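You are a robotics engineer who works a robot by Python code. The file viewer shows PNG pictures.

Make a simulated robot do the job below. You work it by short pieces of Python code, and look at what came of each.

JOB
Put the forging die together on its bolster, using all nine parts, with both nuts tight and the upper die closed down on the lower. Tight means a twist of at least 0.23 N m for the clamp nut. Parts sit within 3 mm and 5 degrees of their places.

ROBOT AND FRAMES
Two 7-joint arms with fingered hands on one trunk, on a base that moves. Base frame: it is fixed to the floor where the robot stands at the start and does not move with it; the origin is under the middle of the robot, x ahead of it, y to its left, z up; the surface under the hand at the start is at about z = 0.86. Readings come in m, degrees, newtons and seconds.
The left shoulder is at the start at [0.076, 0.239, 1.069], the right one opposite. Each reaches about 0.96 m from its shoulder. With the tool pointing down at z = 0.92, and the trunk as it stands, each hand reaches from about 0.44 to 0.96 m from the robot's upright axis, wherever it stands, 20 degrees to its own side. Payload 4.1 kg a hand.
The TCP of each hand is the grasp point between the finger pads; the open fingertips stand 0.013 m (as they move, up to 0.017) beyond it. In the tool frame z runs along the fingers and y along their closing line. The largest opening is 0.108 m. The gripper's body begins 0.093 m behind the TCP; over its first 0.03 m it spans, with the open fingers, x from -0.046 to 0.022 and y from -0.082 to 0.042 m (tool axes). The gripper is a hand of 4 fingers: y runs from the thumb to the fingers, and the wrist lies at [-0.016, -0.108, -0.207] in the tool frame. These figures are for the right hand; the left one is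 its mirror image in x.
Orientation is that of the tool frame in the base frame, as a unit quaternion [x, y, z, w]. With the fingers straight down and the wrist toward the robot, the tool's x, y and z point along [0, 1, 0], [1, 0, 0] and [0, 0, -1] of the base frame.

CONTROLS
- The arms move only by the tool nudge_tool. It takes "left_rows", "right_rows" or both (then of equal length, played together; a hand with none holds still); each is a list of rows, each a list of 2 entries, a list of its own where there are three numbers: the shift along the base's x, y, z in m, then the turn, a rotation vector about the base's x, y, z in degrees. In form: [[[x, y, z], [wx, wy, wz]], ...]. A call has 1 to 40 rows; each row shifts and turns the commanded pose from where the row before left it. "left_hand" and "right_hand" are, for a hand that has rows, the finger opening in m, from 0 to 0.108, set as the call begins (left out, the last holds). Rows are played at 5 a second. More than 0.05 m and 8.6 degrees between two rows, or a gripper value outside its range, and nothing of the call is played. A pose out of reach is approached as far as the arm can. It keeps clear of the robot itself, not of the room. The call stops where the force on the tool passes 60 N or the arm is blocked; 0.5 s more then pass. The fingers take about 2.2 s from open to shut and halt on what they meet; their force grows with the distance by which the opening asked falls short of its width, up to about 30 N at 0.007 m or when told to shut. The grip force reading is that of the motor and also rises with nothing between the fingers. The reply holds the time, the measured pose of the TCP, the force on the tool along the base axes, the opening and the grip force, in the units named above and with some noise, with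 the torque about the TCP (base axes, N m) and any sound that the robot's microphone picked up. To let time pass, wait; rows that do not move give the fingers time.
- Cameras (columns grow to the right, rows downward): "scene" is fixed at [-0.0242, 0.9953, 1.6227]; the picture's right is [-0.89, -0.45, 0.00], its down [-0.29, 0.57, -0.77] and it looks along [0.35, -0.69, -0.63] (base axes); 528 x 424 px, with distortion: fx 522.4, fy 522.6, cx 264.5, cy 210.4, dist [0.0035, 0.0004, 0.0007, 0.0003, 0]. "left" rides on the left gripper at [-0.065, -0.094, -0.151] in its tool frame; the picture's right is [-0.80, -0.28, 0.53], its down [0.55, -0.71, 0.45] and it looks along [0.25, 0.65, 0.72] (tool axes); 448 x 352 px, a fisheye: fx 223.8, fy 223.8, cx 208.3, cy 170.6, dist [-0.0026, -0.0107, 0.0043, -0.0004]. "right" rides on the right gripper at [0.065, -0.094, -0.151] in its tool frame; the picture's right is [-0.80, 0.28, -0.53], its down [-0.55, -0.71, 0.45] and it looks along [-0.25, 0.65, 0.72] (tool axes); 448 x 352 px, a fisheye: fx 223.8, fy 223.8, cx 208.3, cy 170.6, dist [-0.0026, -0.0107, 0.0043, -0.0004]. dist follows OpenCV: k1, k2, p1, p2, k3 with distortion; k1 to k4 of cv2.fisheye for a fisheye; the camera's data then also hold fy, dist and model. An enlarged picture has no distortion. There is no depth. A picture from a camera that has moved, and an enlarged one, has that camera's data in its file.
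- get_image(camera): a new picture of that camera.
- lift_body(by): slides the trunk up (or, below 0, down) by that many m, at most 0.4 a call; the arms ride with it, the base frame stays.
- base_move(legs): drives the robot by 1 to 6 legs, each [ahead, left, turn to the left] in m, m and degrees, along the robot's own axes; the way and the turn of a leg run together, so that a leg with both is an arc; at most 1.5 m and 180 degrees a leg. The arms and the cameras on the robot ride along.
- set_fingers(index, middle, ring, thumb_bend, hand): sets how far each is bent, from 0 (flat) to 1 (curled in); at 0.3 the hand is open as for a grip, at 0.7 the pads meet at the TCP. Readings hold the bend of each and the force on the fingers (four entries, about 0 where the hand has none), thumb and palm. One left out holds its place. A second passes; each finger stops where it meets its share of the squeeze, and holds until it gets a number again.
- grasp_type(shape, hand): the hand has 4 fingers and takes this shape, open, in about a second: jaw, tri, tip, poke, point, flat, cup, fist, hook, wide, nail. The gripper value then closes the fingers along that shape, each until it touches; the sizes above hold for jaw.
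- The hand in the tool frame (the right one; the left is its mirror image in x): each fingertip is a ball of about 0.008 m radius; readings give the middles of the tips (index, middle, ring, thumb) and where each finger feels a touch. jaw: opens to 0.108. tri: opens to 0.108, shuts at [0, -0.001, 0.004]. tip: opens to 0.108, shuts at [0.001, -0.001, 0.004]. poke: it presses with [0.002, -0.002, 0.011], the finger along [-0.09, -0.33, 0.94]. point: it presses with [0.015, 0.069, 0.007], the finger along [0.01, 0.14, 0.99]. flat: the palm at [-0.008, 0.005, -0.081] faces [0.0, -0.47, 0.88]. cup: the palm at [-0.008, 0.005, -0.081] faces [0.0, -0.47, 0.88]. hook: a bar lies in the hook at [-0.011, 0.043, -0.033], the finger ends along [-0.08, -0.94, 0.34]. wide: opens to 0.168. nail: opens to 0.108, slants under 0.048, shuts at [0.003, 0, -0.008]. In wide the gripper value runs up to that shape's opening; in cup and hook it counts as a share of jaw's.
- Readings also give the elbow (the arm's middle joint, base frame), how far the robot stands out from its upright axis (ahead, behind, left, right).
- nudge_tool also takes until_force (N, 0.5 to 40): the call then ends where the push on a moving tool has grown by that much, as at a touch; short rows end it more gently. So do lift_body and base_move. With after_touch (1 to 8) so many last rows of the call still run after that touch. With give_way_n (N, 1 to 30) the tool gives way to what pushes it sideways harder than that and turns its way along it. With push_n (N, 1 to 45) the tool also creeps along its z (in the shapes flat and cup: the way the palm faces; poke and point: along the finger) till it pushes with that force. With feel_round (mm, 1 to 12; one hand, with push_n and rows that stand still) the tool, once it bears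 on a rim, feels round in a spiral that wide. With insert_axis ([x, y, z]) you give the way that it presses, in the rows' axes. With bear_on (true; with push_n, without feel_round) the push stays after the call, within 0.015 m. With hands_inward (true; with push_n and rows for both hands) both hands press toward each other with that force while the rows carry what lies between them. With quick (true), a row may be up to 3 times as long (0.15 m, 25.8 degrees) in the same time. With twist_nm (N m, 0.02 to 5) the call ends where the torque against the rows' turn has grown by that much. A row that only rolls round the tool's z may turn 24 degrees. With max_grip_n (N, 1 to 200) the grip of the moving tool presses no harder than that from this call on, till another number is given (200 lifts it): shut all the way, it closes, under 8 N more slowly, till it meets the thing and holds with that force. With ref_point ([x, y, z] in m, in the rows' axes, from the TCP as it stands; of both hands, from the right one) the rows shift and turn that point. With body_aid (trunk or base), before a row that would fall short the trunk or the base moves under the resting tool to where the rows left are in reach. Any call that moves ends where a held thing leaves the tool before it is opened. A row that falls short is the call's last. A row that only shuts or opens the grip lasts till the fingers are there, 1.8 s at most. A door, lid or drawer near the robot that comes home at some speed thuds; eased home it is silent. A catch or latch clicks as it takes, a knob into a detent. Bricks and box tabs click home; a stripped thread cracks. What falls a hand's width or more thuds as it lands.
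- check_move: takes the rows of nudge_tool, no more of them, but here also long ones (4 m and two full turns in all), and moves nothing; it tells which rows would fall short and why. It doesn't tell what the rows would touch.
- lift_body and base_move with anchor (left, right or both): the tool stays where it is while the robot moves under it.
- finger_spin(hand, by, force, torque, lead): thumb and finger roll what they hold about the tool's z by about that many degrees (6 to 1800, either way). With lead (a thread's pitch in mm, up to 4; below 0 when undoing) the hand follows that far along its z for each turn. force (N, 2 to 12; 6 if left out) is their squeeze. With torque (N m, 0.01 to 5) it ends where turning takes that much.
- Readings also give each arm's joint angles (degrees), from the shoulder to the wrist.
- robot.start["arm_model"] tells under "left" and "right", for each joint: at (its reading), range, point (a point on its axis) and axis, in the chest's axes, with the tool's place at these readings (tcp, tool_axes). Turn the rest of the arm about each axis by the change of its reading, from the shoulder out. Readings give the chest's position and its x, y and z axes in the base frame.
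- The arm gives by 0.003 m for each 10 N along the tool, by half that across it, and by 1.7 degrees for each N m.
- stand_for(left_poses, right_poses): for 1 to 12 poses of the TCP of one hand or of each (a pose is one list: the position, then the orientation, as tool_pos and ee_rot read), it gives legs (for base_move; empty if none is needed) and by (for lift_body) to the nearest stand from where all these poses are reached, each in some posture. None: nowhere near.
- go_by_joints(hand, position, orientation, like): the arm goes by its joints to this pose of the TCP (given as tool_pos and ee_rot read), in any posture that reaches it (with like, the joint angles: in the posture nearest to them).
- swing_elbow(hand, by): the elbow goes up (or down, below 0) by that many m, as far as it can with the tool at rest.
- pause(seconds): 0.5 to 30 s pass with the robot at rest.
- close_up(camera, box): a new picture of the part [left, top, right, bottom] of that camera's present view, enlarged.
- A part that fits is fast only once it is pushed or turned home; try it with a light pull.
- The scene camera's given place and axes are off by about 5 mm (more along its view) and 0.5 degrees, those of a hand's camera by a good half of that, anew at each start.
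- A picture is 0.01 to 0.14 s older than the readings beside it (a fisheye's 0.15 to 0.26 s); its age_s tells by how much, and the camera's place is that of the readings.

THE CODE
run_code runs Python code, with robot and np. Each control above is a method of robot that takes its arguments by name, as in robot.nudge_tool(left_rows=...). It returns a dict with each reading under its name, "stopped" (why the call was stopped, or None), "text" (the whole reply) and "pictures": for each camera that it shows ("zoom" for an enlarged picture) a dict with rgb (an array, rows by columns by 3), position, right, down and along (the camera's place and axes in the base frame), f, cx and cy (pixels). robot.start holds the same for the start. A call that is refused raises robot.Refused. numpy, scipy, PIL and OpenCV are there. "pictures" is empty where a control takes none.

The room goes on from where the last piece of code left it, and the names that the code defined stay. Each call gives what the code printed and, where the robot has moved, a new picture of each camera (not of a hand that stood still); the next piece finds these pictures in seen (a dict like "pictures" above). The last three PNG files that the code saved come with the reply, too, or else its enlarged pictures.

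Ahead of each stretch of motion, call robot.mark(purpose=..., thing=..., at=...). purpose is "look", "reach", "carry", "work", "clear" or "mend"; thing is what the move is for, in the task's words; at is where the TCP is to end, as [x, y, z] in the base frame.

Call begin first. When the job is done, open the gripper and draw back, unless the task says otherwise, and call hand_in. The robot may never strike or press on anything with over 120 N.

Request:
begin()

```text
The code runs in /workdir/runs/start0.
t: 0.0
left_tool_pos: [0.4511, 0.5016, 1.1967]
left_ee_rot: [0.707, 0.707, -0.001, -0.001]
left_wrist_force: [-0.6, -0.9, -0.5]
left_moment: [0.01, 0.01, 0.0]
left_opening: 0.1076
left_grasp_force: 0.1
left_shape: jaw
left_bend: [0.3, 0.3, 0.3, 0.3]
left_finger forces: [0.0, 0.0, 0.0, 0.0, 0.0, 0.0]
left_fingertips: [[-0.0087, 0.0618, 0.0044], [0.0104, 0.0606, 0.0044], [0.0279, 0.0619, 0.0], [0.0071, -0.0611, 0.0014]]
left_joint angles: [17.1, 101.2, 32.6, 112.3, 102.0, -97.6, 32.3]
left_elbow: [0.106, 0.6063, 1.1674]
right_tool_pos: [0.6721, 0.0548, 1.1288]
right_ee_rot: [0.707, 0.707, -0.001, 0.0]
right_wrist_force: [0.4, -0.6, -1.3]
right_moment: [-0.02, -0.01, -0.02]
right_opening: 0.1078
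right_grasp_force: 0.0
right_shape: jaw
right_bend: [0.3, 0.3, 0.3, 0.3]
right_finger forces: [0.1, 0.1, 0.0, 0.0, 0.0, 0.0]
right_fingertips: [[0.0094, 0.0608, 0.004], [-0.0094, 0.0612, 0.0038], [-0.0285, 0.0616, -0.0006], [-0.007, -0.0603, 0.0018]]
right_joint angles: [111.7, 33.5, -68.8, 68.0, -102.0, 88.4, -121.7]
right_elbow: [0.4342, -0.2645, 1.263]
trunk travel left (down, up): [-0.575, 0.365]
robot x, y, heading: [-0.0016, -0.0032, -0.1]
stands out: [0.754, 0.289, 0.685, 0.333]
chest position: [0.0038, 0.001, 1.0681]
chest axes: [[1.0, 0.0, -0.0035], [0.0, 1.0, -0.0021], [0.0035, 0.0021, 1.0]]
at 0 s; pictures: scene, right, left
```

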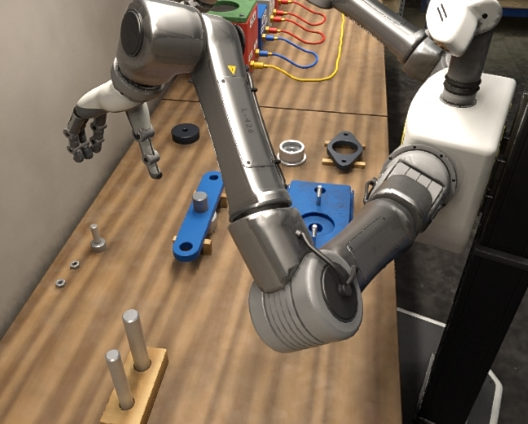

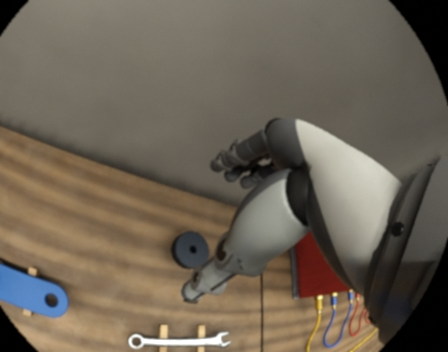

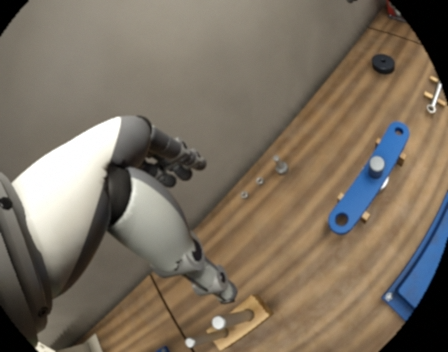

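```python
import numpy as np, cv2
from PIL import Image
print(robot.start.keys())
print(robot.start['arm_model'])
for k,v in robot.start['pictures'].items():
    print(k,{a:b for a,b in v.items() if a!='rgb'})
z1=robot.close_up(camera='scene',box=[260,115,380,255])
z2=robot.close_up(camera='scene',box=[140,110,260,270])
z3=robot.close_up(camera='scene',box=[40,210,130,300])
print(z1['text'])
print({a:b for a,b in z1['pictures']['zoom'].items() if a!='rgb'}, z1['pictures']['zoom']['rgb'].shape)
```

```text
dict_keys(['stopped', 'text', 't', 'left_tool_pos', 'left_ee_rot', 'left_wrist_force', 'left_moment', 'left_opening', 'left_grasp_force', 'left_shape', 'left_bend', 'left_finger forces', 'left_fingertips', 'left_joint angles', 'left_elbow', 'right_tool_pos', 'right_ee_rot', 'right_wrist_force', 'right_moment', 'right_opening', 'right_grasp_force', 'right_shape', 'right_bend', 'right_finger forces', 'right_fingertips', 'right_joint angles', 'right_elbow', 'trunk travel left (down, up)', 'robot x, y, heading', 'stands out', 'chest position', 'chest axes', 'pictures', 'arm_model'])
{'left': {'at': [17.14, 101.25, 32.57, 112.31, 101.96, -97.64, 32.3], 'range': [[-66.0, 170.0], [-23.0, 147.0], [-147.0, 147.0], [2.0, 144.0], [-164.0, 164.0], [-115.0, 115.0], [-172.0, 172.0]], 'point': [[0.0662, 0.1634, 0.0009], [0.0726, 0.2367, 0.002], [0.076, 0.3492, 0.0251], [0.1044, 0.6061, 0.1026], [0.1748, 0.5765, 0.1821], [0.3339, 0.5121, 0.3408], [0.3672, 0.5123, 0.2971]], 'axis': [[0.0011, -0.9547, -0.2975], [0.9546, -0.0877, 0.2848], [-0.0298, -0.979, -0.2016], [0.7637, 0.1078, -0.6365], [-0.5853, 0.5317, -0.6122], [-0.4247, -0.8442, -0.327], [-0.6067, -0.0027, 0.7949]], 'slides': [False, False, False, False, False, False, False], 'tcp': [0.4434, 0.4966, 0.1345], 'tool_axes': [[-0.0001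, 1.0, 0.0033], [1.0, 0.0001, 0.0061], [0.0061, 0.0033, -1.0]]}, 'right': {'at': [111.68, 33.49, -68.76, 67.98, -101.96, 88.44, -121.75], 'range': [[-66.0, 170.0], [-23.0, 147.0], [-147.0, 147.0], [2.0, 144.0], [-164.0, 164.0], [-115.0, 115.0], [-172.0, 172.0]], 'point': [[0.0662, -0.1679, 0.0002], [0.0863, -0.2327, 0.0286], [0.1886, -0.2516, 0.0773], [0.4307, -0.2647, 0.1959], [0.5013, -0.1914, 0.2383], [0.5548, 0.0336, 0.2721], [0.5882, 0.0338, 0.2284]], 'axis': [[-0.001, -0.956, 0.2935], [0.3726, -0.2728, -0.887], [0.8904, -0.1643, 0.4246], [-0.4421, -0.0892, 0.8925], [0.4346, 0.8491, 0.3002], [-0.676, 0.5278, -0.5142], [0.6066, 0.0025, -0.795]], 'slides': [False, False, False, False, False, False, False], 'tcp': [0.6643, 0.0505, 0.0659], 'tool_axes': [[0.0, 1.0, 0.0031], [1.0, 0.0, 0.006], [0.006, 0.0031, -1.0]]}}
scene {'position': array([-0.0242,  0.9953,  1.6227]), 'right': array([-0.8923, -0.4515,  0.    ]), 'down': array([-0.2861,  0.5653, -0.7737]), 'along': array([ 0.3494, -0.6904, -0.6335]), 'f': 522.4, 'cx': 264.5, 'cy': 210.4, 'fy': 522.6, 'dist': array([0.0035, 0.0004, 0.0007, 0.0003, 0.    ]), 'model': 'radial', 'age_s': 0.058}
right {'position': array([0.5799, 0.122 , 1.2814]), 'right': array([ 0.284 , -0.7972,  0.5329]), 'down': array([-0.706 , -0.5499, -0.4464]), 'along': array([ 0.6489, -0.2494, -0.7189]), 'f': 223.8, 'cx': 208.3, 'cy': 170.6, 'fy': 223.8, 'dist': array([-0.0026, -0.0107,  0.0043, -0.0004]), 'model': 'fisheye', 'age_s': 0.239}
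left {'position': array([0.3577, 0.4347, 1.3472]), 'right': array([-0.2844, -0.7983, -0.5309]), 'down': array([-0.7055,  0.5493, -0.4479]), 'along': array([ 0.6492,  0.2472, -0.7194]), 'f': 223.8, 'cx': 208.3, 'cy': 170.6, 'fy': 223.8, 'dist': array([-0.0026, -0.0107,  0.0043, -0.0004]), 'model': 'fisheye', 'age_s': 0.215}
3.04 times; it has an f, cx and cy of its own
{'position': array([-0.0242,  0.9953,  1.6227]), 'right': array([-0.8923, -0.4515,  0.    ]), 'down': array([-0.2861,  0.5653, -0.7737]), 'along': array([ 0.3494, -0.6904, -0.6335]), 'f': 1586.1, 'cx': 95.4, 'cy': 289.7, 'age_s': 0.058} (425, 528, 3)
at 0 s; pictures: 002_zoom.png, 003_zoom.png, 004_zoom.png
```

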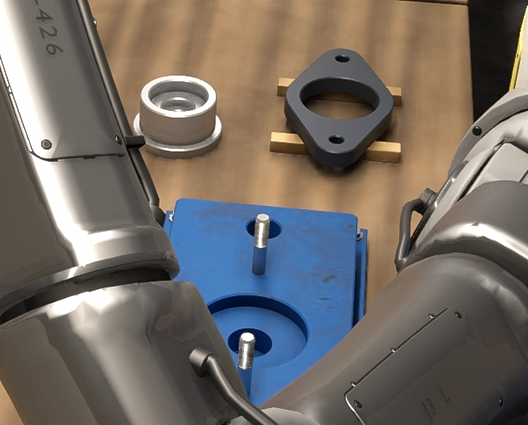

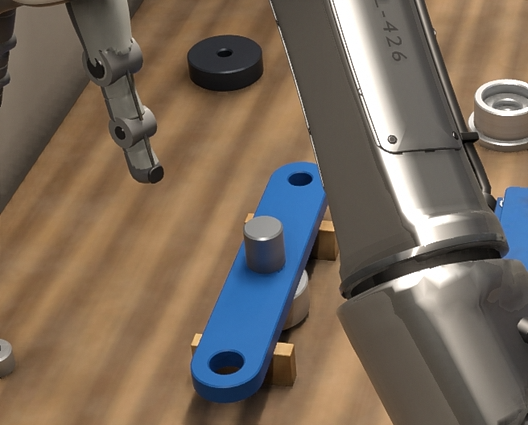

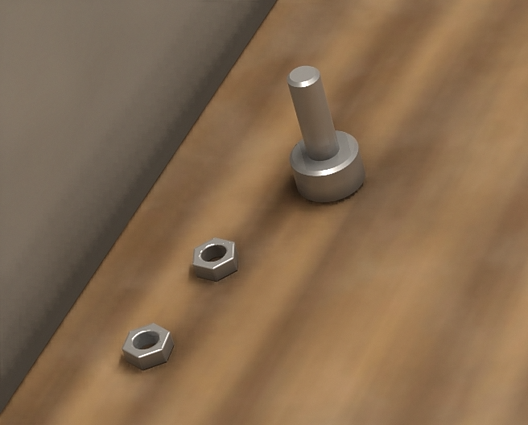

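```python
Z={}
Z['a']=z1['pictures']['zoom'];Z['b']=z2['pictures']['zoom'];Z['c']=z3['pictures']['zoom']
def zoom(cam,box,name):
    r=robot.close_up(camera=cam,box=box); Z[name]=r['pictures']['zoom']; print(name,r['text'],Z[name]['rgb'].shape); return Z[name]
zoom('scene',[80,300,190,424],'d')
zoom('left',[310,100,448,330],'e')
zoom('right',[110,220,260,352],'f')
import os; print(os.getcwd(), os.listdir('.'))
```

```text
d 3.43 times; it has an f, cx and cy of its own (425, 528, 3)
e 0.47 times; it has an f, cx and cy of its own (448, 448, 3)
f 2.10 times; it has an f, cx and cy of its own (448, 448, 3)
/workdir/runs/start0 ['now.json', '.link', '.new', '.mark', '.shown', 'printed.txt', 'pics']
at 0 s; pictures: 005_zoom.png, 006_zoom.png, 007_zoom.png
```

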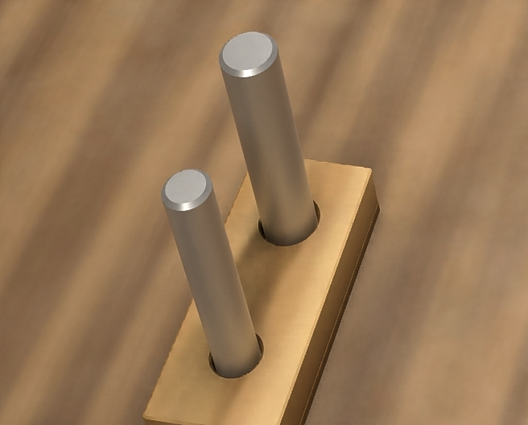

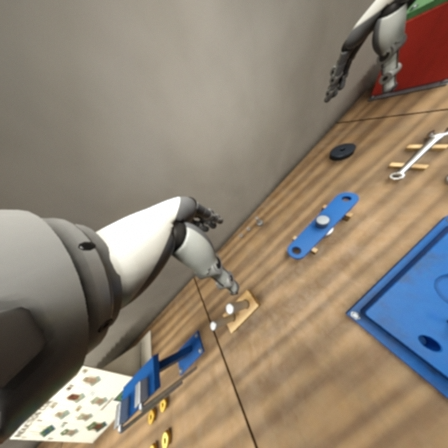

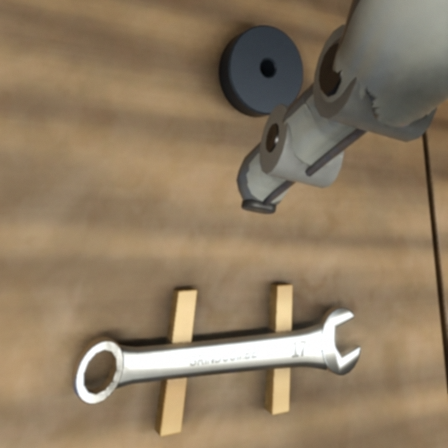

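```python
from scipy.spatial.transform import Rotation as Rot
from scipy.optimize import least_squares
np.set_printoptions(precision=4,suppress=True,linewidth=160)
def Rcam(p):
    M=np.array([p['right'],p['down'],p['along']],float)
    u,s,vt=np.linalg.svd(M); return u@vt
def Kof(p):
    return np.array([[p['f'],0,p['cx']],[0,p.get('fy',p['f']),p['cy']],[0,0,1.]])
def ray(p,u,v):
    K=Kof(p); m=p.get('model')
    if m=='fisheye':
        x=(u-p['cx'])/p['f']; y=(v-p['cy'])/p.get('fy',p['f']); td=np.hypot(x,y); t=td; k=p['dist']
        for _ in range(30): t=td/(1+k[0]*t**2+k[1]*t**4+k[2]*t**6+k[3]*t**8)
        d=np.array([np.sin(t)*x/max(td,1e-9),np.sin(t)*y/max(td,1e-9),np.cos(t)])
    elif m=='radial':
        q=cv2.undistortPoints(np.array([[[u,v]]],float),K,np.array(p['dist'],float))[0,0]; d=np.array([q[0],q[1],1.])
    else:
        d=np.array([(u-p['cx'])/p['f'],(v-p['cy'])/p['f'],1.])
    d=Rcam(p).T@d; return np.array(p['position'],float), d/np.linalg.norm(d)
def proj(p,X):
    X=np.atleast_2d(np.array(X,float)); c=(X-np.array(p['position']))@Rcam(p).T; m=p.get('model')
    if m=='fisheye':
        r=np.hypot(c[:,0],c[:,1]); t=np.arctan2(r,c[:,2]); k=p['dist']; td=t*(1+k[0]*t**2+k[1]*t**4+k[2]*t**6+k[3]*t**8)
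        o=np.stack([p['cx']+p['f']*td*c[:,0]/r,p['cy']+p['f']*td*c[:,1]/r],1)
    elif m=='radial':
        o=cv2.projectPoints(c,np.zeros(3),np.zeros(3),Kof(p),np.array(p['dist'],float))[0][:,0]
    else:
        o=np.stack([p['cx']+p['f']*c[:,0]/c[:,2],p['cy']+p['f']*c[:,1]/c[:,2]],1)
    return o[0] if len(o)==1 else o
def onz(p,u,v,z):
    o,d=ray(p,u,v); return o+d*(z-o[2])/d[2]
def tri(*obs):
    A=np.zeros((3,3));b=np.zeros(3);rs=[]
    for p,u,v in obs:
        o,d=ray(p,u,v);M=np.eye(3)-np.outer(d,d);A+=M;b+=M@o;rs.append((o,M))
    X=np.linalg.solve(A,b); return X,[round(float(np.linalg.norm(M@(X-o))),4) for o,M in rs]
S0=robot.start['pictures']
print('pad top',tri((Z['b'],225,53),(Z['f'],268,68),(S0['left'],384,62)))
print('upper shank top',tri((Z['b'],264,228),(S0['left'],377,163)))
print('upper big hole',tri((Z['b'],226,362),(S0['left'],342,219)))
print('upper small hole',tri((Z['b'],300,179),(S0['left'],399,129),(S0['right'],51,300)))
print('nut1',tri((Z['c'],213,253),(S0['left'],259.5,181)))
print('nut2',tri((Z['c'],146,340),(S0['left'],245,195)))
print('ej top',tri((Z['c'],304,75),(S0['left'],276,158)))
print('pillar big',tri((Z['d'],249,50),(S0['left'],219,323)))
print('pillar small',tri((Z['d'],187,187),(S0['left'],190,343)))
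for n,(u,v,z) in dict(die=(178,95,.895),ring=(339,99,.885),rh1=(342,58,.885),rh2=(338,139,.885),stud1=(263,217,.95),stud2=(247,337,.95),hole=(264,228,.90),center=(250,343,.89)).items():
    print(n,onz(Z['a'],u,v,z))
print('wrench ring',onz(Z['f'],99,372,.875),'open',onz(Z['f'],345,342,.875))
```

```text
pad top (array([ 0.7491, -0.0565,  0.8667]), [0.0091, 0.0035, 0.0071])
upper shank top (array([0.506 , 0.2501, 0.9236]), [0.0044, 0.0044])
upper big hole (array([0.4653, 0.3728, 0.8923]), [0.0046, 0.0046])
upper small hole (array([0.5332, 0.1452, 0.9056]), [0.0099, 0.0082, 0.0047])
nut1 (array([0.6766, 0.4854, 0.8475]), [0.0011, 0.0011])
nut2 (array([0.6654, 0.5376, 0.8469]), [0.0017, 0.0017])
ej top (array([0.6708, 0.4171, 0.9009]), [0.0007, 0.0007])
pillar big (array([0.3783, 0.634 , 1.0085]), [0.0034, 0.0034])
pillar small (array([0.3563, 0.7025, 1.0097]), [0.003, 0.003])
die [ 0.4325 -0.0631  0.895 ]
ring [ 0.3125 -0.1344  0.885 ]
rh1 [ 0.3335 -0.1997  0.885 ]
rh2 [ 0.292  -0.0758  0.885 ]
stud1 [0.2774 0.136  0.95  ]
stud2 [0.2376 0.2611 0.95  ]
hole [0.2939 0.0847 0.9   ]
center [0.2566 0.2005 0.89  ]
wrench ring [ 0.5248 -0.0133  0.875 ] open [ 0.5812 -0.193   0.875 ]
at 0 s; pictures: none, as the robot has not moved
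```

```python
zoom('left',[380,180,448,330],'g')
zoom('scene',[280,170,365,255],'h')
zoom('left',[130,280,290,352],'i')
```

```text
g 0.96 times; it has an f, cx and cy of its own (448, 448, 3)
h 5.00 times; it has an f, cx and cy of its own (425, 528, 3)
i 2.00 times; it has an f, cx and cy of its own (448, 448, 3)
at 0 s; pictures: 008_zoom.png, 009_zoom.png, 010_zoom.png
```

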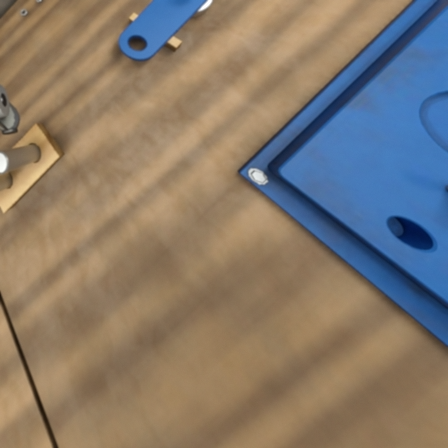

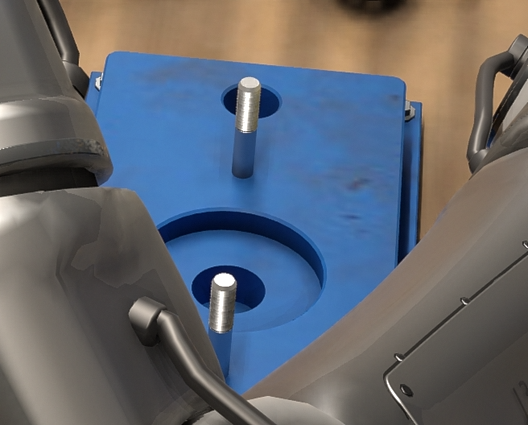

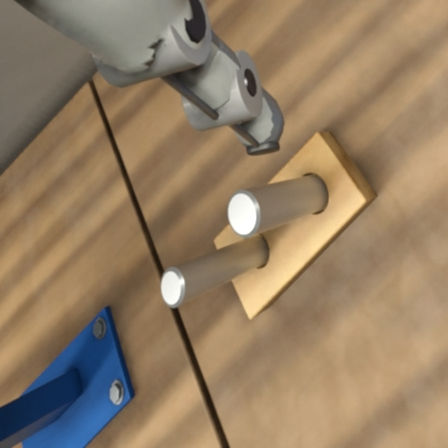

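```python
def Rdown(yaw):  # yaw of tool y (thumb->fingers) in degrees
    return Rot.from_euler('z',yaw,degrees=True)*Rot.from_matrix(np.array([[0,1,0],[1,0,0],[0,0,-1.]]).T)
def pose(p,yaw): return [float(x) for x in p]+[float(x) for x in Rdown(yaw).as_quat()]
# bench edges
for u,v in [(387,115),(394,300),(402,420)]: print('front edge',onz(S0['scene'],u,v,0.855))
for u,v in [(0,345),(60,245),(130,143)]: print('wall',onz(S0['scene'],u,v,0.855))
for yb in (17,-20,-50):
    L=[pose([.67,.417,.90],17),pose([.6766,.485,.865],17),pose([.665,.5376,.865],17),pose([.378,.634,1.0],17),pose([.356,.70,1.0],17),pose([.2566,.2,.93],yb),pose([.222,.315,1.05],yb),pose([.294,.085,1.05],yb)]
    Rr=[pose([.749,-.0565,.87],17),pose([.4325,-.063,.88],17),pose([.3125,-.134,.88],17),pose([.2566,.2,.91],17),pose([.506,.25,.9],17),pose([.2566,.2,1.1],17)]
    print(yb,robot.stand_for(left_poses=L,right_poses=Rr)['text'])
    print(yb,'L only',robot.stand_for(left_poses=L)['text'])
print(robot.stand_for(right_poses=Rr)['text'])
zoom('left',[400,190,448,310],'j')
zoom('right',[60,300,240,352],'k')
```

```text
front edge [ 0.2759 -0.4074  0.855 ]
front edge [0.0553 0.2884 0.855 ]
front edge [-0.0239  0.521   0.855 ]
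wall [0.6464 0.7032 0.855 ]
wall [0.7379 0.4612 0.855 ]
wall [0.8619 0.0646 0.855 ]
17 legs: []
by: -0.2
17 L only legs: []
by: -0.2
-20 legs: []
by: -0.2
-20 L only legs: []
by: -0.2
-50 legs: []
by: -0.2
-50 L only legs: []
by: -0.2
legs: []
by: -0.2
j 0.99 times; it has an f, cx and cy of its own (448, 448, 3)
k 1.53 times; it has an f, cx and cy of its own (448, 448, 3)
at 0 s; pictures: scene, 018_zoom.png, 019_zoom.png
```

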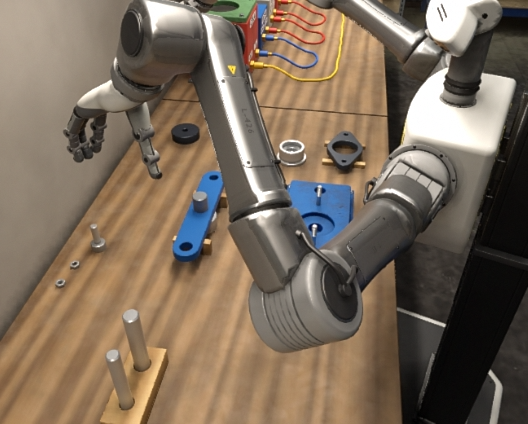

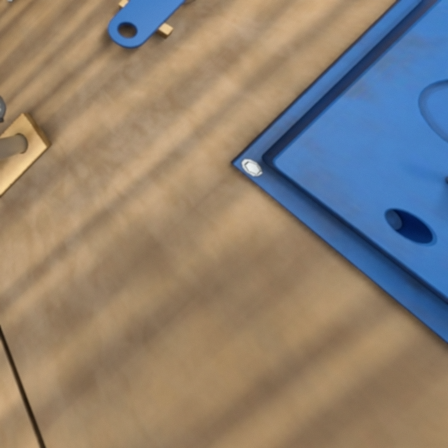

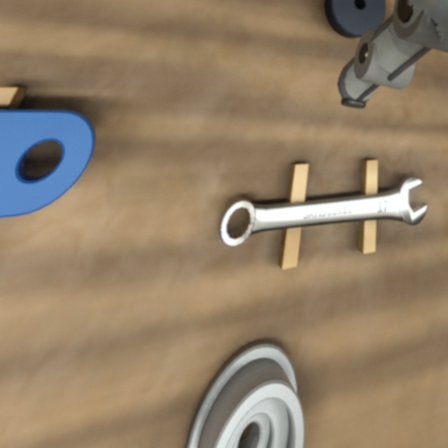

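```python
AM=robot.start['arm_model']
def fk_chest(h,q):
    m=AM[h]; R=np.eye(3); t=np.zeros(3); pts=[]
    for i in range(7):
        a=np.array(m['axis'][i]); a=a/np.linalg.norm(a); p=np.array(m['point'][i])
        pts.append(R@p+t)
        Ri=Rot.from_rotvec(a*np.radians(q[i]-m['at'][i])).as_matrix()
        t=R@(p-Ri@p)+t; R=R@Ri
    return R@np.array(m['tcp'])+t, R@np.array(m['tool_axes']).T, np.array(pts)
def chest(x,y,hd,dz):
    R=Rot.from_euler('z',hd,degrees=True).as_matrix(); return np.array([x,y,1.068+dz])+R@np.array([0.004,0.002,0]),R
def ik(h,p,Rt,ch,q0,w=0.002):
    c,Rc=ch; pl=Rc.T@(np.array(p)-c); Rl=Rc.T@Rt.as_matrix(); rg=np.array(AM[h]['range']); q0=np.clip(np.array(q0,float),rg[:,0]+3.1,rg[:,1]-3.1)
    def f(q):
        a,b,_=fk_chest(h,q); return np.r_[(a-pl)*10,Rot.from_matrix(b@Rl.T).as_rotvec()*2,w*np.radians(q-q0)]
    s=least_squares(f,q0,bounds=(rg[:,0]+3,rg[:,1]-3),x_scale=30,max_nfev=60)
    a,b,pts=fk_chest(h,s.x); return s.x,np.linalg.norm(a-pl),np.degrees(np.linalg.norm(Rot.from_matrix(b@Rl.T).as_rotvec())),(Rc@pts.T).T+c
U=np.array([np.cos(np.radians(17.6)),np.sin(np.radians(17.6)),0]);V=np.array([-U[1],U[0],0])
for h in ('left','right'):
    print(h,np.linalg.norm(np.diff(np.array(AM[h]['point']),axis=0),axis=1))
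TL=dict(ej=([.67,.417,.90],17),nut1=([.6766,.485,.865],17),nut2=([.665,.5376,.865],17),p1=([.378,.634,1.0],17),p2=([.356,.70,1.0],17),p2u=([.356,.70,1.12],17),bol=([.2566,.2,.93],17),bol2=([.2566,.2,.93],-20),h1=([.222,.315,1.07],17),h2=([.294,.085,1.07],17),up=([.506,.25,.9],17),upp=([.2566,.2,1.1],17))
TR=dict(pad=([.749,-.0565,.87],17),die=([.4325,-.063,.88],17),ring=([.3125,-.134,.88],17),bol=([.2566,.2,.91],17),up=([.506,.25,.9],17),upp=([.2566,.2,1.1],17))
import time
for (u,v,dz) in [(-.15,.08,0),(-.2,.08,0),(-.12,.08,.1)]:
    xy=u*U+v*V; ch=chest(xy[0],xy[1],17.6,dz); print('stand',u,v,dz,xy)
    for h,T in (('left',TL),('right',TR)):
        for n,(p,y) in T.items():
            q,e,er,pts=ik(h,p,Rdown(y),ch,AM[h]['at']); print('  ',h,n,round(e,3),round(er,1),q.round(0),pts[3].round(2))
```

```text
left [0.0736 0.1149 0.2698 0.1102 0.2338 0.0549]
right [0.0736 0.1149 0.2699 0.1102 0.2337 0.055 ]
stand -0.15 0.08 0 [-0.1672  0.0309  0.    ]
   left ej 0.0 0.0 [ 85.  15. -50.  29.  49. -63.  30.] [0.22 0.37 1.06]
   left nut1 0.007 2.1 [ 89.  19. -89.  21.  90. -47.  25.] [0.22 0.38 1.08]
   left nut2 0.009 2.7 [ 88.  22. -86.  21.  90. -46.  20.] [0.21 0.4  1.08]
   left p1 0.0 0.0 [ 56.  69. -30. 101.  66. -84.  36.] [-0.04  0.65  1.05]
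   left p2 0.0 0.0 [ 53.  71. -26.  94.  69. -82.  27.] [-0.06  0.65  1.05]
   left p2u 0.0 0.0 [ 67.  67. -21.  84.  68. -97.  21.] [-0.01  0.64  1.1 ]
   left bol 0.021 5.7 [  81.   39.  -63.  141.   66. -112.  110.] [0.16 0.51 1.08]
   left bol2 0.018 4.6 [  55.   29.  -35.  141.   58. -112.   55.] [0.12 0.49 0.91]
   left h1 0.001 0.4 [-55. 139.  90. 141.  89. -76.  92.] [-0.09  0.57  1.29]
   left h2 0.0 0.0 [ 103.   29.  -58.  128.   80. -112.  115.] [0.19 0.41 1.21]
   left up 0.0 0.0 [  65.   21.  -46.   97.   32. -100.   64.] [0.17 0.44 0.95]
   left upp 0.0 0.0 [  98.   47.  -48.  139.   88. -112.  109.] [0.13 0.51 1.21]
   right pad 0.002 1.0 [  80.   54.  -78.   45.  -90.   50. -169.] [ 0.36 -0.27  1.1 ]
   right die 0.0 0.0 [  83.   84.  -80.  123. -115.   63. -113.] [ 0.26 -0.42  1.17]
   right ring 0.003 1.2 [  17.   81.   -1.  141. -113.   86. -124.] [ 0.17 -0.5   1.02]
   right bol 0.0 0.0 [  98.   33.  -74.  120. -114.   96.  -73.] [ 0.36 -0.1   1.18]
   right up 0.0 0.0 [  93.   35.  -77.   79. -116.   73. -112.] [ 0.37 -0.13  1.14]
   right upp 0.0 0.0 [115.  42. -66. 109. -93.  98. -88.] [ 0.32 -0.14  1.3 ]
stand -0.2 0.08 0 [-0.2148  0.0158  0.    ]
   left ej 0.022 6.1 [ 93.  15. -94.  21.  90. -45.  32.] [0.18 0.33 1.09]
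   left nut1 0.034 8.9 [ 88.  18. -95.  21.  90. -39.  29.] [0.17 0.36 1.07]
   left nut2 0.037 9.5 [ 87.  22. -92.  21.  90. -38.  24.] [0.17 0.39 1.07]
   left p1 0.0 0.0 [ 62.  62. -33.  89.  63. -83.  31.] [-0.04  0.61  1.05]
   left p2 0.0 0.0 [ 60.  64. -29.  81.  65. -82.  21.] [-0.05  0.62  1.05]
   left p2u 0.0 0.0 [ 76.  64. -31.  71.  68. -91.  16.] [-0.02  0.6   1.13]
   left bol 0.0 0.0 [  74.   40.  -60.  140.   54. -112.  102.] [0.1  0.51 1.04]
   left bol2 0.0 0.0 [ 83.  57. -73. 140.  59. -70.  70.] [0.03 0.57 1.12]
   left h1 0.0 0.0 [-41. 143.  69. 134.  89. -63.  88.] [-0.14  0.53  1.33]
   left h2 0.0 0.0 [ 102.   30.  -60.  121.   76. -108.  107.] [0.14 0.4  1.2 ]
   left up 0.0 0.0 [ 68.  19. -45.  85.  33. -94.  58.] [0.14 0.4  0.96]
   left upp 0.0 0.0 [  95.   46.  -49.  132.   81. -111.  100.] [0.09 0.5  1.19]
   right pad 0.013 6.1 [  82.   47.  -81.   34.  -90.   46. -169.] [ 0.32 -0.24  1.09]
   right die 0.0 0.0 [  82.   79.  -79.  113. -113.   61. -118.] [ 0.23 -0.42  1.16]
   right ring 0.0 0.0 [  85.   97.  -84.  137. -116.   60. -110.] [ 0.14 -0.49  1.19]
   right bol 0.0 0.0 [  98.   36.  -76.  114. -115.   91.  -81.] [ 0.32 -0.13  1.18]
   right up 0.0 0.0 [  93.   32.  -77.   66. -114.   69. -121.] [ 0.32 -0.12  1.13]
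   right upp 0.0 0.0 [113.  42. -67. 102. -97.  96. -95.] [ 0.28 -0.16  1.28]
stand -0.12 0.08 0.1 [-0.1386  0.04    0.    ]
   left ej 0.0 0.0 [ 74.  23. -63.  51.  49. -60.  46.] [0.22 0.44 1.1 ]
   left nut1 0.0 0.0 [ 74.  17. -51.  28.  48. -52.  28.] [0.23 0.4  1.09]
   left nut2 0.0 0.0 [ 75.  20. -57.  23.  59. -48.  21.] [0.23 0.42 1.11]
   left p1 0.0 0.0 [ 40.  68. -27. 109.  58. -78.  40.] [-0.05  0.66  1.09]
   left p2 0.0 0.0 [ 36.  70. -20. 103.  62. -75.  30.] [-0.08  0.66  1.09]
   left p2u 0.0 0.0 [ 53.  78. -27. 100.  74. -80.  30.] [-0.06  0.67  1.18]
   left bol 0.033 6.7 [  70.   33.  -77.  141.   47. -112.  112.] [0.18 0.5  1.09]
   left bol2 0.03 4.2 [  35.   19.  -42.  141.   33. -112.   39.] [0.07 0.44 0.88]
   left h1 0.032 10.3 [-63. 144.  84. 141.  85. -72.  94.] [-0.02  0.58  1.37]
   left h2 0.0 0.0 [  96.   24.  -67.  137.   71. -112.  126.] [0.24 0.41 1.25]
   left up 0.0 0.0 [ 82.  37. -90. 105.  45. -73.  96.] [0.2  0.5  1.17]
   left upp 0.054 15.3 [-61. 144.  89. 141.  87. -61.  97.] [-0.02  0.57  1.38]
   right pad 0.0 0.0 [  68.   54.  -69.   52. -100.   45. -165.] [ 0.38 -0.28  1.14]
   right die 0.0 0.0 [  72.   80.  -83.  128. -132.   60. -101.] [ 0.3  -0.41  1.22]
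   right ring 0.012 4.2 [  -2.   69.    2.  141. -127.   81. -134.] [ 0.13 -0.5   1.03]
   right bol 0.0 0.0 [  93.   27.  -85.  124. -124.   95.  -62.] [ 0.39 -0.06  1.22]
   right up 0.0 0.0 [  86.   34.  -81.   85. -124.   71. -103.] [ 0.4  -0.12  1.19]
   right upp 0.0 0.0 [ 109.   37.  -69.  120. -100.   98.  -74.] [ 0.37 -0.1   1.35]
at 0 s; pictures: none, as the robot has not moved
```

```python
t0=time.time()
def margin(h,q):
    rg=np.array(AM[h]['range']); return np.minimum(q-rg[:,0],rg[:,1]-q)
seedL=np.array([70,35,-55,100,55,-90,70.]); seedR=np.array([85,45,-75,100,-110,75,-105.])
def best(h,p,yaws,ch):
    out=[]
    for y in yaws:
        q,e,er,pts=ik(h,p,Rdown(y),ch,seedL if h=='left' else seedR)
        out.append((y,round(e*1000),int(q[3]),int(margin(h,q)[[0,1,2,4,5,6]].min())))
    return out
for (u,v,hd,dz) in [(-.13,.11,17.6,0),(-.13,.05,17.6,0),(-.12,.18,17.6,0),(-.12,.05,0,0),(-.16,.12,0,0.0),(-.1,.12,30,0.0)]:
    xy=u*U+v*V; ch=chest(xy[0],xy[1],hd,dz); print('stand',u,v,hd,dz,xy)
    for n,p,ys in [('nut2',[.665,.5376,.865],(17,)),('nut1',[.6766,.485,.865],(17,)),('s2',[.2376,.2611,.93],(17,-20,-50,-80)),('s1',[.2774,.136,.93],(17,-20,-50,-80)),('h1',[.222,.315,1.03],(17,-20,-50,-80))]:
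        print('   L',n,best('left',p,ys,ch))
    for n,p,ys in [('pad',[.749,-.0565,.87],(17,40)),('ring',[.3125,-.134,.88],(17,)),('bol',[.2566,.2,.91],(17,50))]:
        print('   R',n,best('right',p,ys,ch))
print(time.time()-t0)
```

```text
stand -0.13 0.11 17.6 0 [-0.1572  0.0655  0.    ]
   L nut2 [(17, 0, 25, 44)]
   L nut1 [(17, 0, 28, 41)]
   L s2 [(17, 36, 140, 3), (-20, 32, 140, 3), (-50, 13, 140, 3), (-80, 0, 136, 25)]
   L s1 [(17, 0, 139, 3), (-20, 0, 140, 5), (-50, 0, 138, 28), (-80, 0, 129, 33)]
   L h1 [(17, 31, 140, 3), (-20, 22, 140, 3), (-50, 3, 140, 3), (-80, 0, 131, 12)]
   R pad [(17, 2, 50, 3), (40, 24, 63, 3)]
   R ring [(17, 2, 140, 22)]
   R bol [(17, 0, 126, 17), (50, 0, 129, 39)]
stand -0.13 0.05 17.6 0 [-0.139   0.0084  0.    ]
   L nut2 [(17, 0, 21, 48)]
   L nut1 [(17, 0, 33, 47)]
   L s2 [(17, 47, 140, 3), (-20, 37, 140, 3), (-50, 15, 140, 3), (-80, 0, 137, 21)]
   L s1 [(17, 17, 140, 3), (-20, 19, 140, 3), (-50, 3, 140, 3), (-80, 0, 133, 29)]
   L h1 [(17, 35, 140, 3), (-20, 21, 140, 3), (-50, 0, 140, 18), (-80, 0, 130, 6)]
   R pad [(17, 0, 53, 9), (40, 19, 63, 3)]
   R ring [(17, 15, 140, 21)]
   R bol [(17, 0, 118, 16), (50, 0, 123, 36)]
stand -0.12 0.18 17.6 0 [-0.1688  0.1353  0.    ]
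   L nut2 [(17, 0, 33, 42)]
   L nut1 [(17, 0, 28, 36)]
   L s2 [(17, 21, 140, 3), (-20, 24, 140, 3), (-50, 8, 140, 3), (-80, 0, 135, 29)]
   L s1 [(17, 0, 130, 3), (-20, 0, 134, 14), (-50, 0, 131, 32), (-80, 0, 124, 35)]
   L h1 [(17, 22, 140, 3), (-20, 20, 140, 3), (-50, 4, 140, 3), (-80, 0, 132, 18)]
   R pad [(17, 9, 52, 3), (40, 30, 64, 3)]
   R ring [(17, 0, 138, 23)]
   R bol [(17, 0, 135, 24), (50, 0, 136, 43)]
stand -0.12 0.05 0 0 [-0.1295  0.0114  0.    ]
   L nut2 [(17, 0, 69, 47)]
   L nut1 [(17, 0, 72, 45)]
   L s2 [(17, 80, 140, 3), (-20, 66, 140, 27), (-50, 24, 140, 3), (-80, 18, 140, 37)]
   L s1 [(17, 51, 140, 3), (-20, 57, 140, 3), (-50, 41, 140, 3), (-80, 17, 140, 3)]
   L h1 [(17, 60, 140, 3), (-20, 34, 140, 4), (-50, 11, 140, 3), (-80, 0, 139, 3)]
   R pad [(17, 6, 33, 3), (40, 28, 50, 3)]
   R ring [(17, 0, 139, 42)]
   R bol [(17, 0, 108, 24), (50, 0, 111, 43)]
stand -0.16 0.12 0 0.0 [-0.1888  0.066   0.    ]
   L nut2 [(17, 0, 53, 48)]
   L nut1 [(17, 0, 55, 48)]
   L s2 [(17, 55, 140, 3), (-20, 49, 140, 3), (-50, 29, 140, 3), (-80, 5, 140, 18)]
   L s1 [(17, 18, 140, 3), (-20, 25, 140, 3), (-50, 11, 140, 3), (-80, 0, 137, 27)]
   L h1 [(17, 45, 140, 3), (-20, 34, 140, 10), (-50, 13, 140, 41), (-80, 0, 136, 4)]
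   R pad [(17, 26, 27, 3), (40, 43, 44, 3)]
   R ring [(17, 0, 129, 50)]
   R bol [(17, 0, 110, 27), (50, 0, 111, 48)]
stand -0.1 0.12 30 0.0 [-0.1316  0.0841  0.    ]
   L nut2 [(17, 11, 21, 29)]
   L nut1 [(17, 11, 21, 25)]
   L s2 [(17, 22, 140, 3), (-20, 19, 140, 3), (-50, 1, 140, 3), (-80, 0, 132, 27)]
   L s1 [(17, 0, 133, 3), (-20, 0, 135, 19), (-50, 0, 132, 35), (-80, 0, 123, 33)]
   L h1 [(17, 20, 140, 3), (-20, 13, 140, 3), (-50, 0, 138, 21), (-80, 0, 128, 15)]
   R pad [(17, 0, 69, 8), (40, 19, 77, 3)]
   R ring [(17, 24, 140, 3)]
   R bol [(17, 0, 140, 29), (50, 6, 140, 6)]
15.080932378768921
at 0 s; pictures: none, as the robot has not moved
```

```python
def uv(p): return np.array([p@U,p@V,p[2]])
zoom('left',[235,150,295,205],'l')
for z in (0.855,0.868):
    print(z,'nut1',uv(onz(Z['c'],213,253,z)),uv(onz(S0['left'],259.5,181,z)))
    print(z,'nut2',uv(onz(Z['c'],146,340,z)),uv(onz(S0['left'],245,195,z)))
for (u,v,hd,dz) in [(-.135,.15,17.6,0),(-.135,.15,17.6,0.05),(-.135,.15,17.6,-0.05),(-.14,.20,12,0),(-.145,.22,12,0.05),(-.13,.20,17.6,0.05)]:
    xy=u*U+v*V; ch=chest(xy[0],xy[1],hd,dz); print('stand',u,v,hd,dz,xy)
    for n,p,ys in [('nut2',[.66,.54,.865],(17,-10)),('nut1',[.673,.487,.865],(17,-10)),('s2',[.2376,.2611,.93],(-50,-72,-100)),('s1',[.2774,.136,.93],(-30,-72,-100)),('h1',[.222,.315,1.03],(-50,-72))]:
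        print('   L',n,best('left',p,ys,ch))
    for n,p,ys in [('pad',[.745,-.05,.87],(0,17)),('ring',[.3125,-.134,.88],(17,)),('bol',[.2566,.2,.91],(17,50)),('bolup',[.2566,.2,1.08],(17,))]:
        print('   R',n,best('right',p,ys,ch))
```

```text
l 6.85 times; it has an f, cx and cy of its own (448, 448, 3)
0.855 nut1 [0.7881 0.2644 0.855 ] [0.7857 0.2589 0.855 ]
0.855 nut2 [0.7934 0.3173 0.855 ] [0.7896 0.3111 0.855 ]
0.868 nut1 [0.7795 0.2761 0.868 ] [0.7774 0.2601 0.868 ]
0.868 nut2 [0.7847 0.3281 0.868 ] [0.7813 0.311  0.868 ]
stand -0.135 0.15 17.6 0 [-0.174   0.1022  0.    ]
   L nut2 [(17, 1, 21, 40), (-10, 9, 21, 43)]
   L nut1 [(17, 2, 21, 36), (-10, 8, 21, 39)]
   L s2 [(-50, 6, 140, 3), (-72, 0, 137, 27), (-100, 0, 127, 17)]
   L s1 [(-30, 0, 135, 22), (-72, 0, 127, 36), (-100, 0, 117, 24)]
   L h1 [(-50, 0, 140, 4), (-72, 0, 133, 19)]
   R pad [(0, 0, 47, 20), (17, 6, 49, 3)]
   R ring [(17, 0, 140, 29)]
   R bol [(17, 0, 130, 19), (50, 0, 131, 42)]
   R bolup [(17, 0, 119, 14)]
stand -0.135 0.15 17.6 0.05 [-0.174   0.1022  0.    ]
   L nut2 [(17, 2, 21, 39), (-10, 11, 21, 42)]
   L nut1 [(17, 3, 21, 35), (-10, 10, 21, 38)]
   L s2 [(-50, 6, 140, 3), (-72, 0, 137, 32), (-100, 0, 127, 22)]
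   L s1 [(-30, 0, 135, 24), (-72, 0, 127, 41), (-100, 0, 117, 30)]
   L h1 [(-50, 7, 140, 3), (-72, 0, 136, 19)]
   R pad [(0, 0, 46, 21), (17, 6, 48, 3)]
   R ring [(17, 0, 140, 34)]
   R bol [(17, 0, 131, 22), (50, 0, 132, 43)]
   R bolup [(17, 0, 124, 15)]
stand -0.135 0.15 17.6 -0.05 [-0.174   0.1022  0.    ]
   L nut2 [(17, 1, 21, 41), (-10, 9, 21, 44)]
   L nut1 [(17, 2, 21, 37), (-10, 8, 21, 40)]
   L s2 [(-50, 3, 140, 3), (-72, 0, 135, 23), (-100, 0, 125, 13)]
   L s1 [(-30, 0, 134, 20), (-72, 0, 126, 31), (-100, 0, 115, 20)]
   L h1 [(-50, 0, 137, 20), (-72, 0, 129, 15)]
   R pad [(0, 0, 47, 18), (17, 7, 50, 3)]
   R ring [(17, 0, 138, 26)]
   R bol [(17, 0, 128, 19), (50, 0, 129, 40)]
   R bolup [(17, 0, 114, 12)]
stand -0.14 0.2 12 0 [-0.1939  0.1483  0.    ]
   L nut2 [(17, 0, 38, 49), (-10, 1, 21, 46)]
   L nut1 [(17, 0, 33, 43), (-10, 2, 21, 42)]
   L s2 [(-50, 7, 140, 3), (-72, 0, 137, 27), (-100, 0, 127, 21)]
   L s1 [(-30, 0, 132, 20), (-72, 0, 125, 37), (-100, 0, 115, 27)]
   L h1 [(-50, 4, 140, 3), (-72, 0, 135, 20)]
   R pad [(0, 0, 28, 4), (17, 17, 43, 3)]
   R ring [(17, 0, 131, 33)]
   R bol [(17, 0, 130, 23), (50, 0, 129, 48)]
   R bolup [(17, 0, 119, 18)]
stand -0.145 0.22 12 0.05 [-0.2047  0.1659  0.    ]
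   L nut2 [(17, 0, 24, 41), (-10, 6, 21, 43)]
   L nut1 [(17, 3, 21, 36), (-10, 8, 21, 39)]
   L s2 [(-50, 0, 140, 12), (-72, 0, 136, 35), (-100, 0, 126, 26)]
   L s1 [(-30, 0, 129, 24), (-72, 0, 122, 41), (-100, 0, 112, 34)]
   L h1 [(-50, 6, 140, 3), (-72, 0, 137, 22)]
   R pad [(0, 4, 25, 3), (17, 20, 40, 3)]
   R ring [(17, 0, 128, 36)]
   R bol [(17, 0, 132, 25), (50, 0, 130, 46)]
   R bolup [(17, 0, 124, 23)]
stand -0.13 0.2 17.6 0.05 [-0.1844  0.1513  0.    ]
   L nut2 [(17, 2, 21, 35), (-10, 9, 21, 38)]
   L nut1 [(17, 5, 21, 31), (-10, 11, 21, 35)]
   L s2 [(-50, 0, 140, 16), (-72, 0, 135, 36), (-100, 0, 125, 25)]
   L s1 [(-30, 0, 129, 27), (-72, 0, 122, 41), (-100, 0, 112, 36)]
   L h1 [(-50, 5, 140, 3), (-72, 0, 136, 23)]
   R pad [(0, 0, 42, 12), (17, 12, 49, 3)]
   R ring [(17, 0, 135, 27)]
   R bol [(17, 0, 137, 22), (50, 0, 136, 44)]
   R bolup [(17, 0, 129, 20)]
at 0 s; pictures: 021_zoom.png
```

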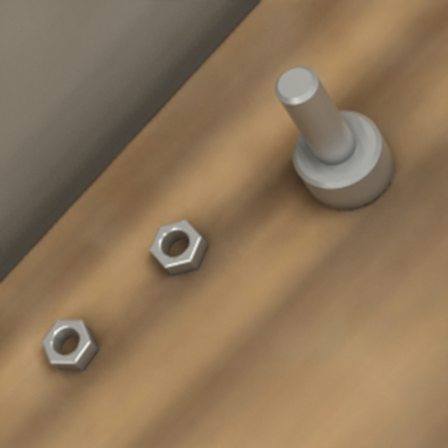

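```python
for i in range(4):
    r=robot.get_image(camera='left'); p=r['pictures']['left']; print(p['position'],p['along'],p['right'])
print(r.keys())
def zbox(cam,X,half):
    p=CUR[cam]; c=proj(p,X); W,H=(528,424) if cam=='scene' else (448,352)
    hx=half; hy=half*(0.8 if cam=='scene' else 1)
    c=np.array([np.clip(c[0],hx,W-hx),np.clip(c[1],hy,H-hy)])
    return [int(round(c[0]-hx)),int(round(c[1]-hy)),int(round(c[0]+hx)),int(round(c[1]+hy))]
CUR=dict(S0)
def zat(cam,X,half,name):
    r=robot.close_up(camera=cam,box=zbox(cam,X,half)); p=r['pictures']['zoom']; p['cam']=cam; p['base']={k:v for k,v in CUR[cam].items() if k!='rgb'}; Z[name]=p
    return p
def montage(names,fn='m.png',cols=3,ims=None):
    ims=ims or [Z[n]['rgb'] for n in names]; h=max(i.shape[0] for i in ims); w=max(i.shape[1] for i in ims); rows=(len(ims)+cols-1)//cols
    M=np.zeros((rows*h,min(cols,len(ims))*w,3),np.uint8)
    for k,i in enumerate(ims):
        i=np.ascontiguousarray(i).copy(); cv2.putText(i,str(names[k]),(4,14),cv2.FONT_HERSHEY_SIMPLEX,.5,(255,255,0),1)
        M[(k//cols)*h:(k//cols)*h+i.shape[0],(k%cols)*w:(k%cols)*w+i.shape[1]]=i
    Image.fromarray(M).save(fn)
P0=dict(pad=[.749,-.0565,.87],shank=[.506,.25,.92],upL=[.4653,.3728,.89],upR=[.5332,.145,.9],pil=[.367,.667,1.0],wr=[.525,-.013,.875])
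for n in ('pad','shank','upL','upR','pil'): zat('left',P0[n],26,'L0'+n)
for n in ('pad','upR','wr'): zat('right',P0[n],36,'R0'+n)
for n in ('pad','shank','upL','upR','pil'): zat('scene',P0[n],44,'S0'+n)
montage(['L0'+n for n in ('pad','shank','upL','upR','pil')]+['R0pad','R0upR','R0wr'],'m1.png',4)
for n in ('L0pad','R0pad'): print({a:b for a,b in Z[n].items() if a not in('rgb','base')})
```

```text
[0.3577 0.4347 1.3472] [ 0.6492  0.2472 -0.7194] [-0.2844 -0.7983 -0.5309]
[0.3577 0.4347 1.3472] [ 0.6492  0.2472 -0.7194] [-0.2844 -0.7983 -0.5309]
[0.3577 0.4347 1.3472] [ 0.6492  0.2472 -0.7194] [-0.2844 -0.7983 -0.5309]
[0.3577 0.4347 1.3472] [ 0.6492  0.2472 -0.7194] [-0.2844 -0.7983 -0.5309]
dict_keys(['stopped', 'text', 'taken', 'pictures'])
{'position': array([0.3577, 0.4347, 1.3472]), 'right': array([-0.2844, -0.7983, -0.5309]), 'down': array([-0.7055,  0.5493, -0.4479]), 'along': array([ 0.6492,  0.2472, -0.7194]), 'f': 592.2, 'cx': -490.8, 'cy': 677.2, 'age_s': 0.215, 'cam': 'left'}
{'position': array([0.5799, 0.122 , 1.2814]), 'right': array([ 0.284 , -0.7972,  0.5329]), 'down': array([-0.706 , -0.5499, -0.4464]), 'along': array([ 0.6489, -0.2494, -0.7189]), 'f': 1180.8, 'cx': 303.1, 'cy': -221.4, 'age_s': 0.239, 'cam': 'right'}
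at 0 s; pictures: m1.png
```

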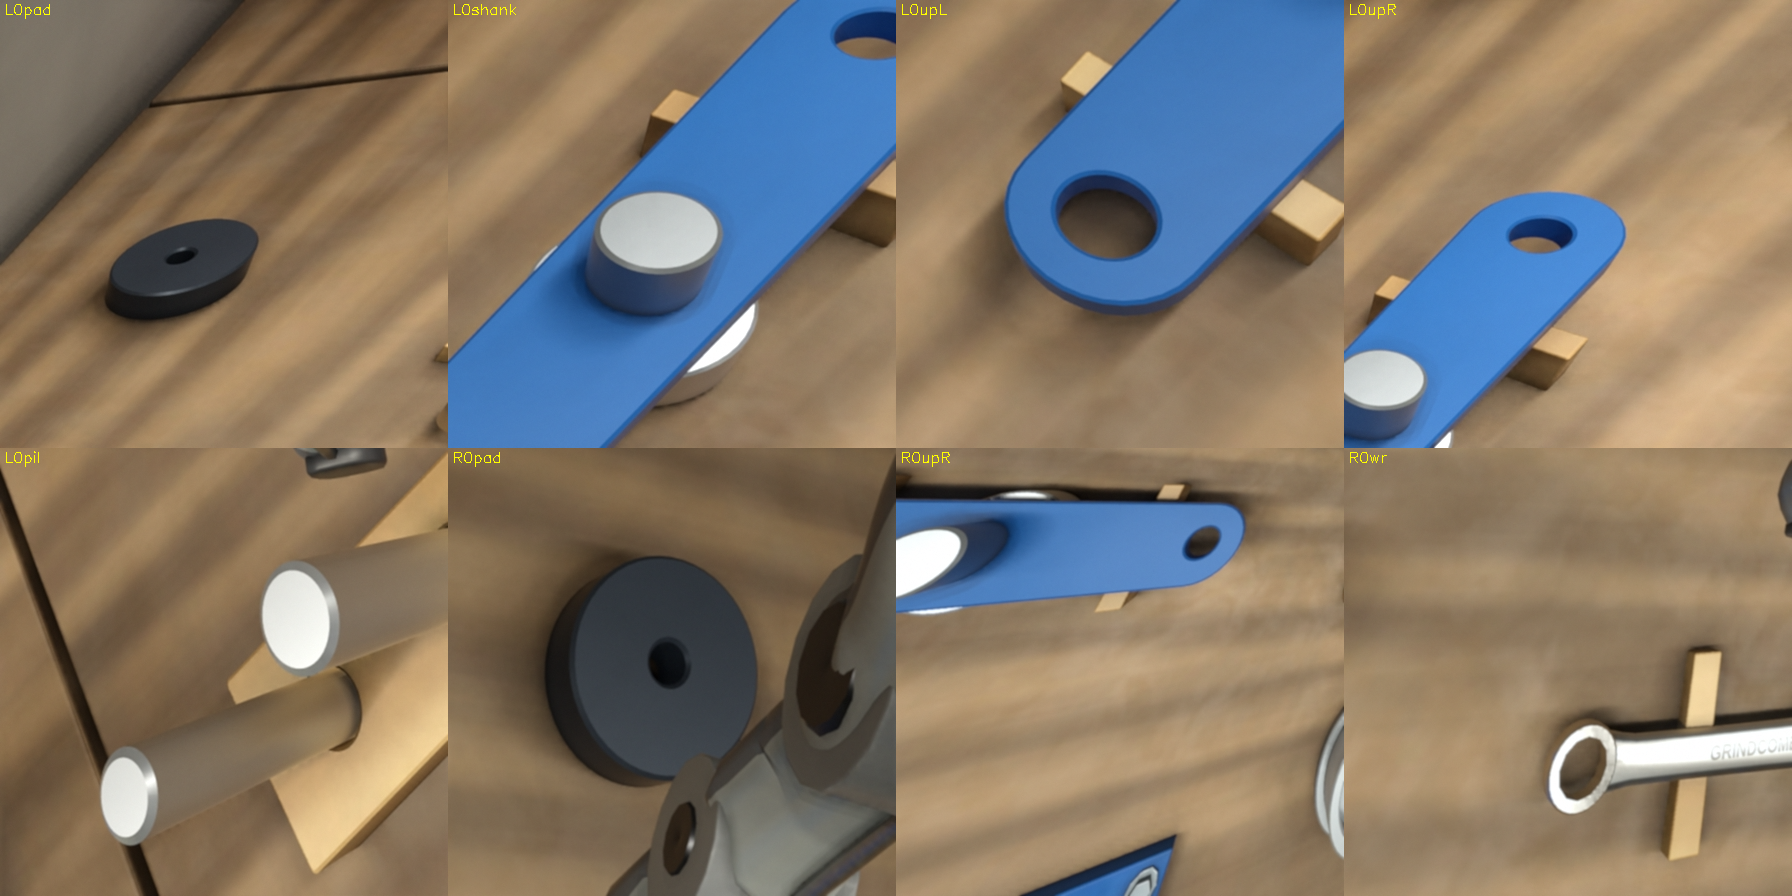

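```python
for n in 'abcdh': Z[n]['cam']='scene'
for n in 'egijl': Z[n]['cam']='left'
for n in 'fk': Z[n]['cam']='right'
for n in Z: Z[n].setdefault('frame',0)
LAST=dict(robot.start); FR={0:{k:v for k,v in robot.start.items() if k!='pictures'}}; FRAME=0
def upd(r,show=True,hands=('left','right')):
    global LAST,FRAME
    LAST=r; FRAME+=1; FR[FRAME]={k:v for k,v in r.items() if k!='pictures'}
    if show:
        print('t',r['t'],'stopped:',r['stopped'],'frame',FRAME)
        extra=[l for l in r['text'].split('\n') if not l.startswith(('left_','right_','t:','trunk','robot x','stands','chest'))]
        if extra: print('  ',extra)
        for h in hands:
            print(' ',h,np.array(r[h+'_tool_pos']),'yaw/tilt',yawtilt(r,h),'F',r[h+'_wrist_force'],'M',r[h+'_moment'],'open',r[h+'_opening'],'grip',r[h+'_grasp_force'],'ff',r[h+'_finger forces'])
    return r
def Rtool(r,h): return Rot.from_quat(r[h+'_ee_rot'])
def yawtilt(r,h):
    M=Rtool(r,h).as_matrix(); return np.array([np.degrees(np.arctan2(M[1,1],M[0,1])),np.degrees(M[0,2]),np.degrees(M[1,2])]).round(2)
def refresh(cams=('scene','left','right')):
    for c in cams: CUR[c]=robot.get_image(camera=c)['pictures'][c]
_zat=zat
def zat(cam,X,half,name):
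    p=_zat(cam,X,half,name); p['frame']=FRAME; return p
tgt=-.135*U+.18*V; th=np.radians(13.5)
leg=Rot.from_euler('z',-th/2).apply(tgt)/(np.sin(th/2)/(th/2))
robot.mark(purpose='reach',thing='ejector pin',at=[0.67,0.417,0.95])
r=upd(robot.base_move(legs=[[float(leg[0]),float(leg[1]),13.5]]))
print(r['text'])
```

```text
t 2.4 stopped: None frame 1
  left [0.1479 0.7204 1.1957] yaw/tilt [12.91 -0.05 -0.25] F [-0.4, 0.5, 0.6] M [0.01, -0.01, -0.01] open 0.1076 grip 0.0 ff [0.0, 0.0, 0.1, 0.0, 0.1, 0.1]
  right [0.462  0.3339 1.1288] yaw/tilt [12.91 -0.14 -0.18] F [1.0, -0.7, -0.4] M [0.0, 0.01, 0.01] open 0.1078 grip 0.2 ff [0.1, 0.0, 0.1, 0.0, 0.0, 0.1]
t: 2.4
left_tool_pos: [0.1479, 0.7204, 1.1957]
left_ee_rot: [0.623, 0.782, -0.002, 0.001]
left_wrist_force: [-0.4, 0.5, 0.6]
left_moment: [0.01, -0.01, -0.01]
left_opening: 0.1076
left_grasp_force: 0.0
left_shape: jaw
left_bend: [0.3, 0.3, 0.3, 0.3]
left_finger forces: [0.0, 0.0, 0.1, 0.0, 0.1, 0.1]
left_fingertips: [[-0.0087, 0.0618, 0.0044], [0.0104, 0.0621, 0.0044], [0.0279, 0.0619, 0.0], [0.0071, -0.0611, 0.0014]]
left_joint angles: [17.1, 101.3, 32.6, 112.3, 102.0, -97.7, 32.3]
left_elbow: [-0.2096, 0.7514, 1.1673]
right_tool_pos: [0.462, 0.3339, 1.1288]
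right_ee_rot: [0.623, 0.782, -0.002, 0.0]
right_wrist_force: [1.0, -0.7, -0.4]
right_moment: [0.0, 0.01, 0.01]
right_opening: 0.1078
right_grasp_force: 0.2
right_shape: jaw
right_bend: [0.3, 0.3, 0.3, 0.3]
right_finger forces: [0.1, 0.0, 0.1, 0.0, 0.0, 0.1]
right_fingertips: [[0.0094, 0.0608, 0.004], [-0.0094, 0.0612, 0.0038], [-0.0285, 0.0616, -0.0006], [-0.007, -0.0603, 0.0018]]
right_joint angles: [111.7, 33.5, -68.8, 67.9, -101.9, 88.5, -121.9]
right_elbow: [0.3003, -0.0276, 1.2612]
trunk travel left (down, up): [-0.575, 0.365]
robot x, y, heading: [-0.1825, 0.1312, 13.1]
stands out: [0.755, 0.289, 0.685, 0.333]
chest position: [-0.1781, 0.134, 1.0684]
chest axes: [[0.9747, 0.2234, -0.0038], [-0.2234, 0.9747, -0.0016], [0.0034, 0.0024, 1.0]]
at 2 s; pictures: scene, right, left
```

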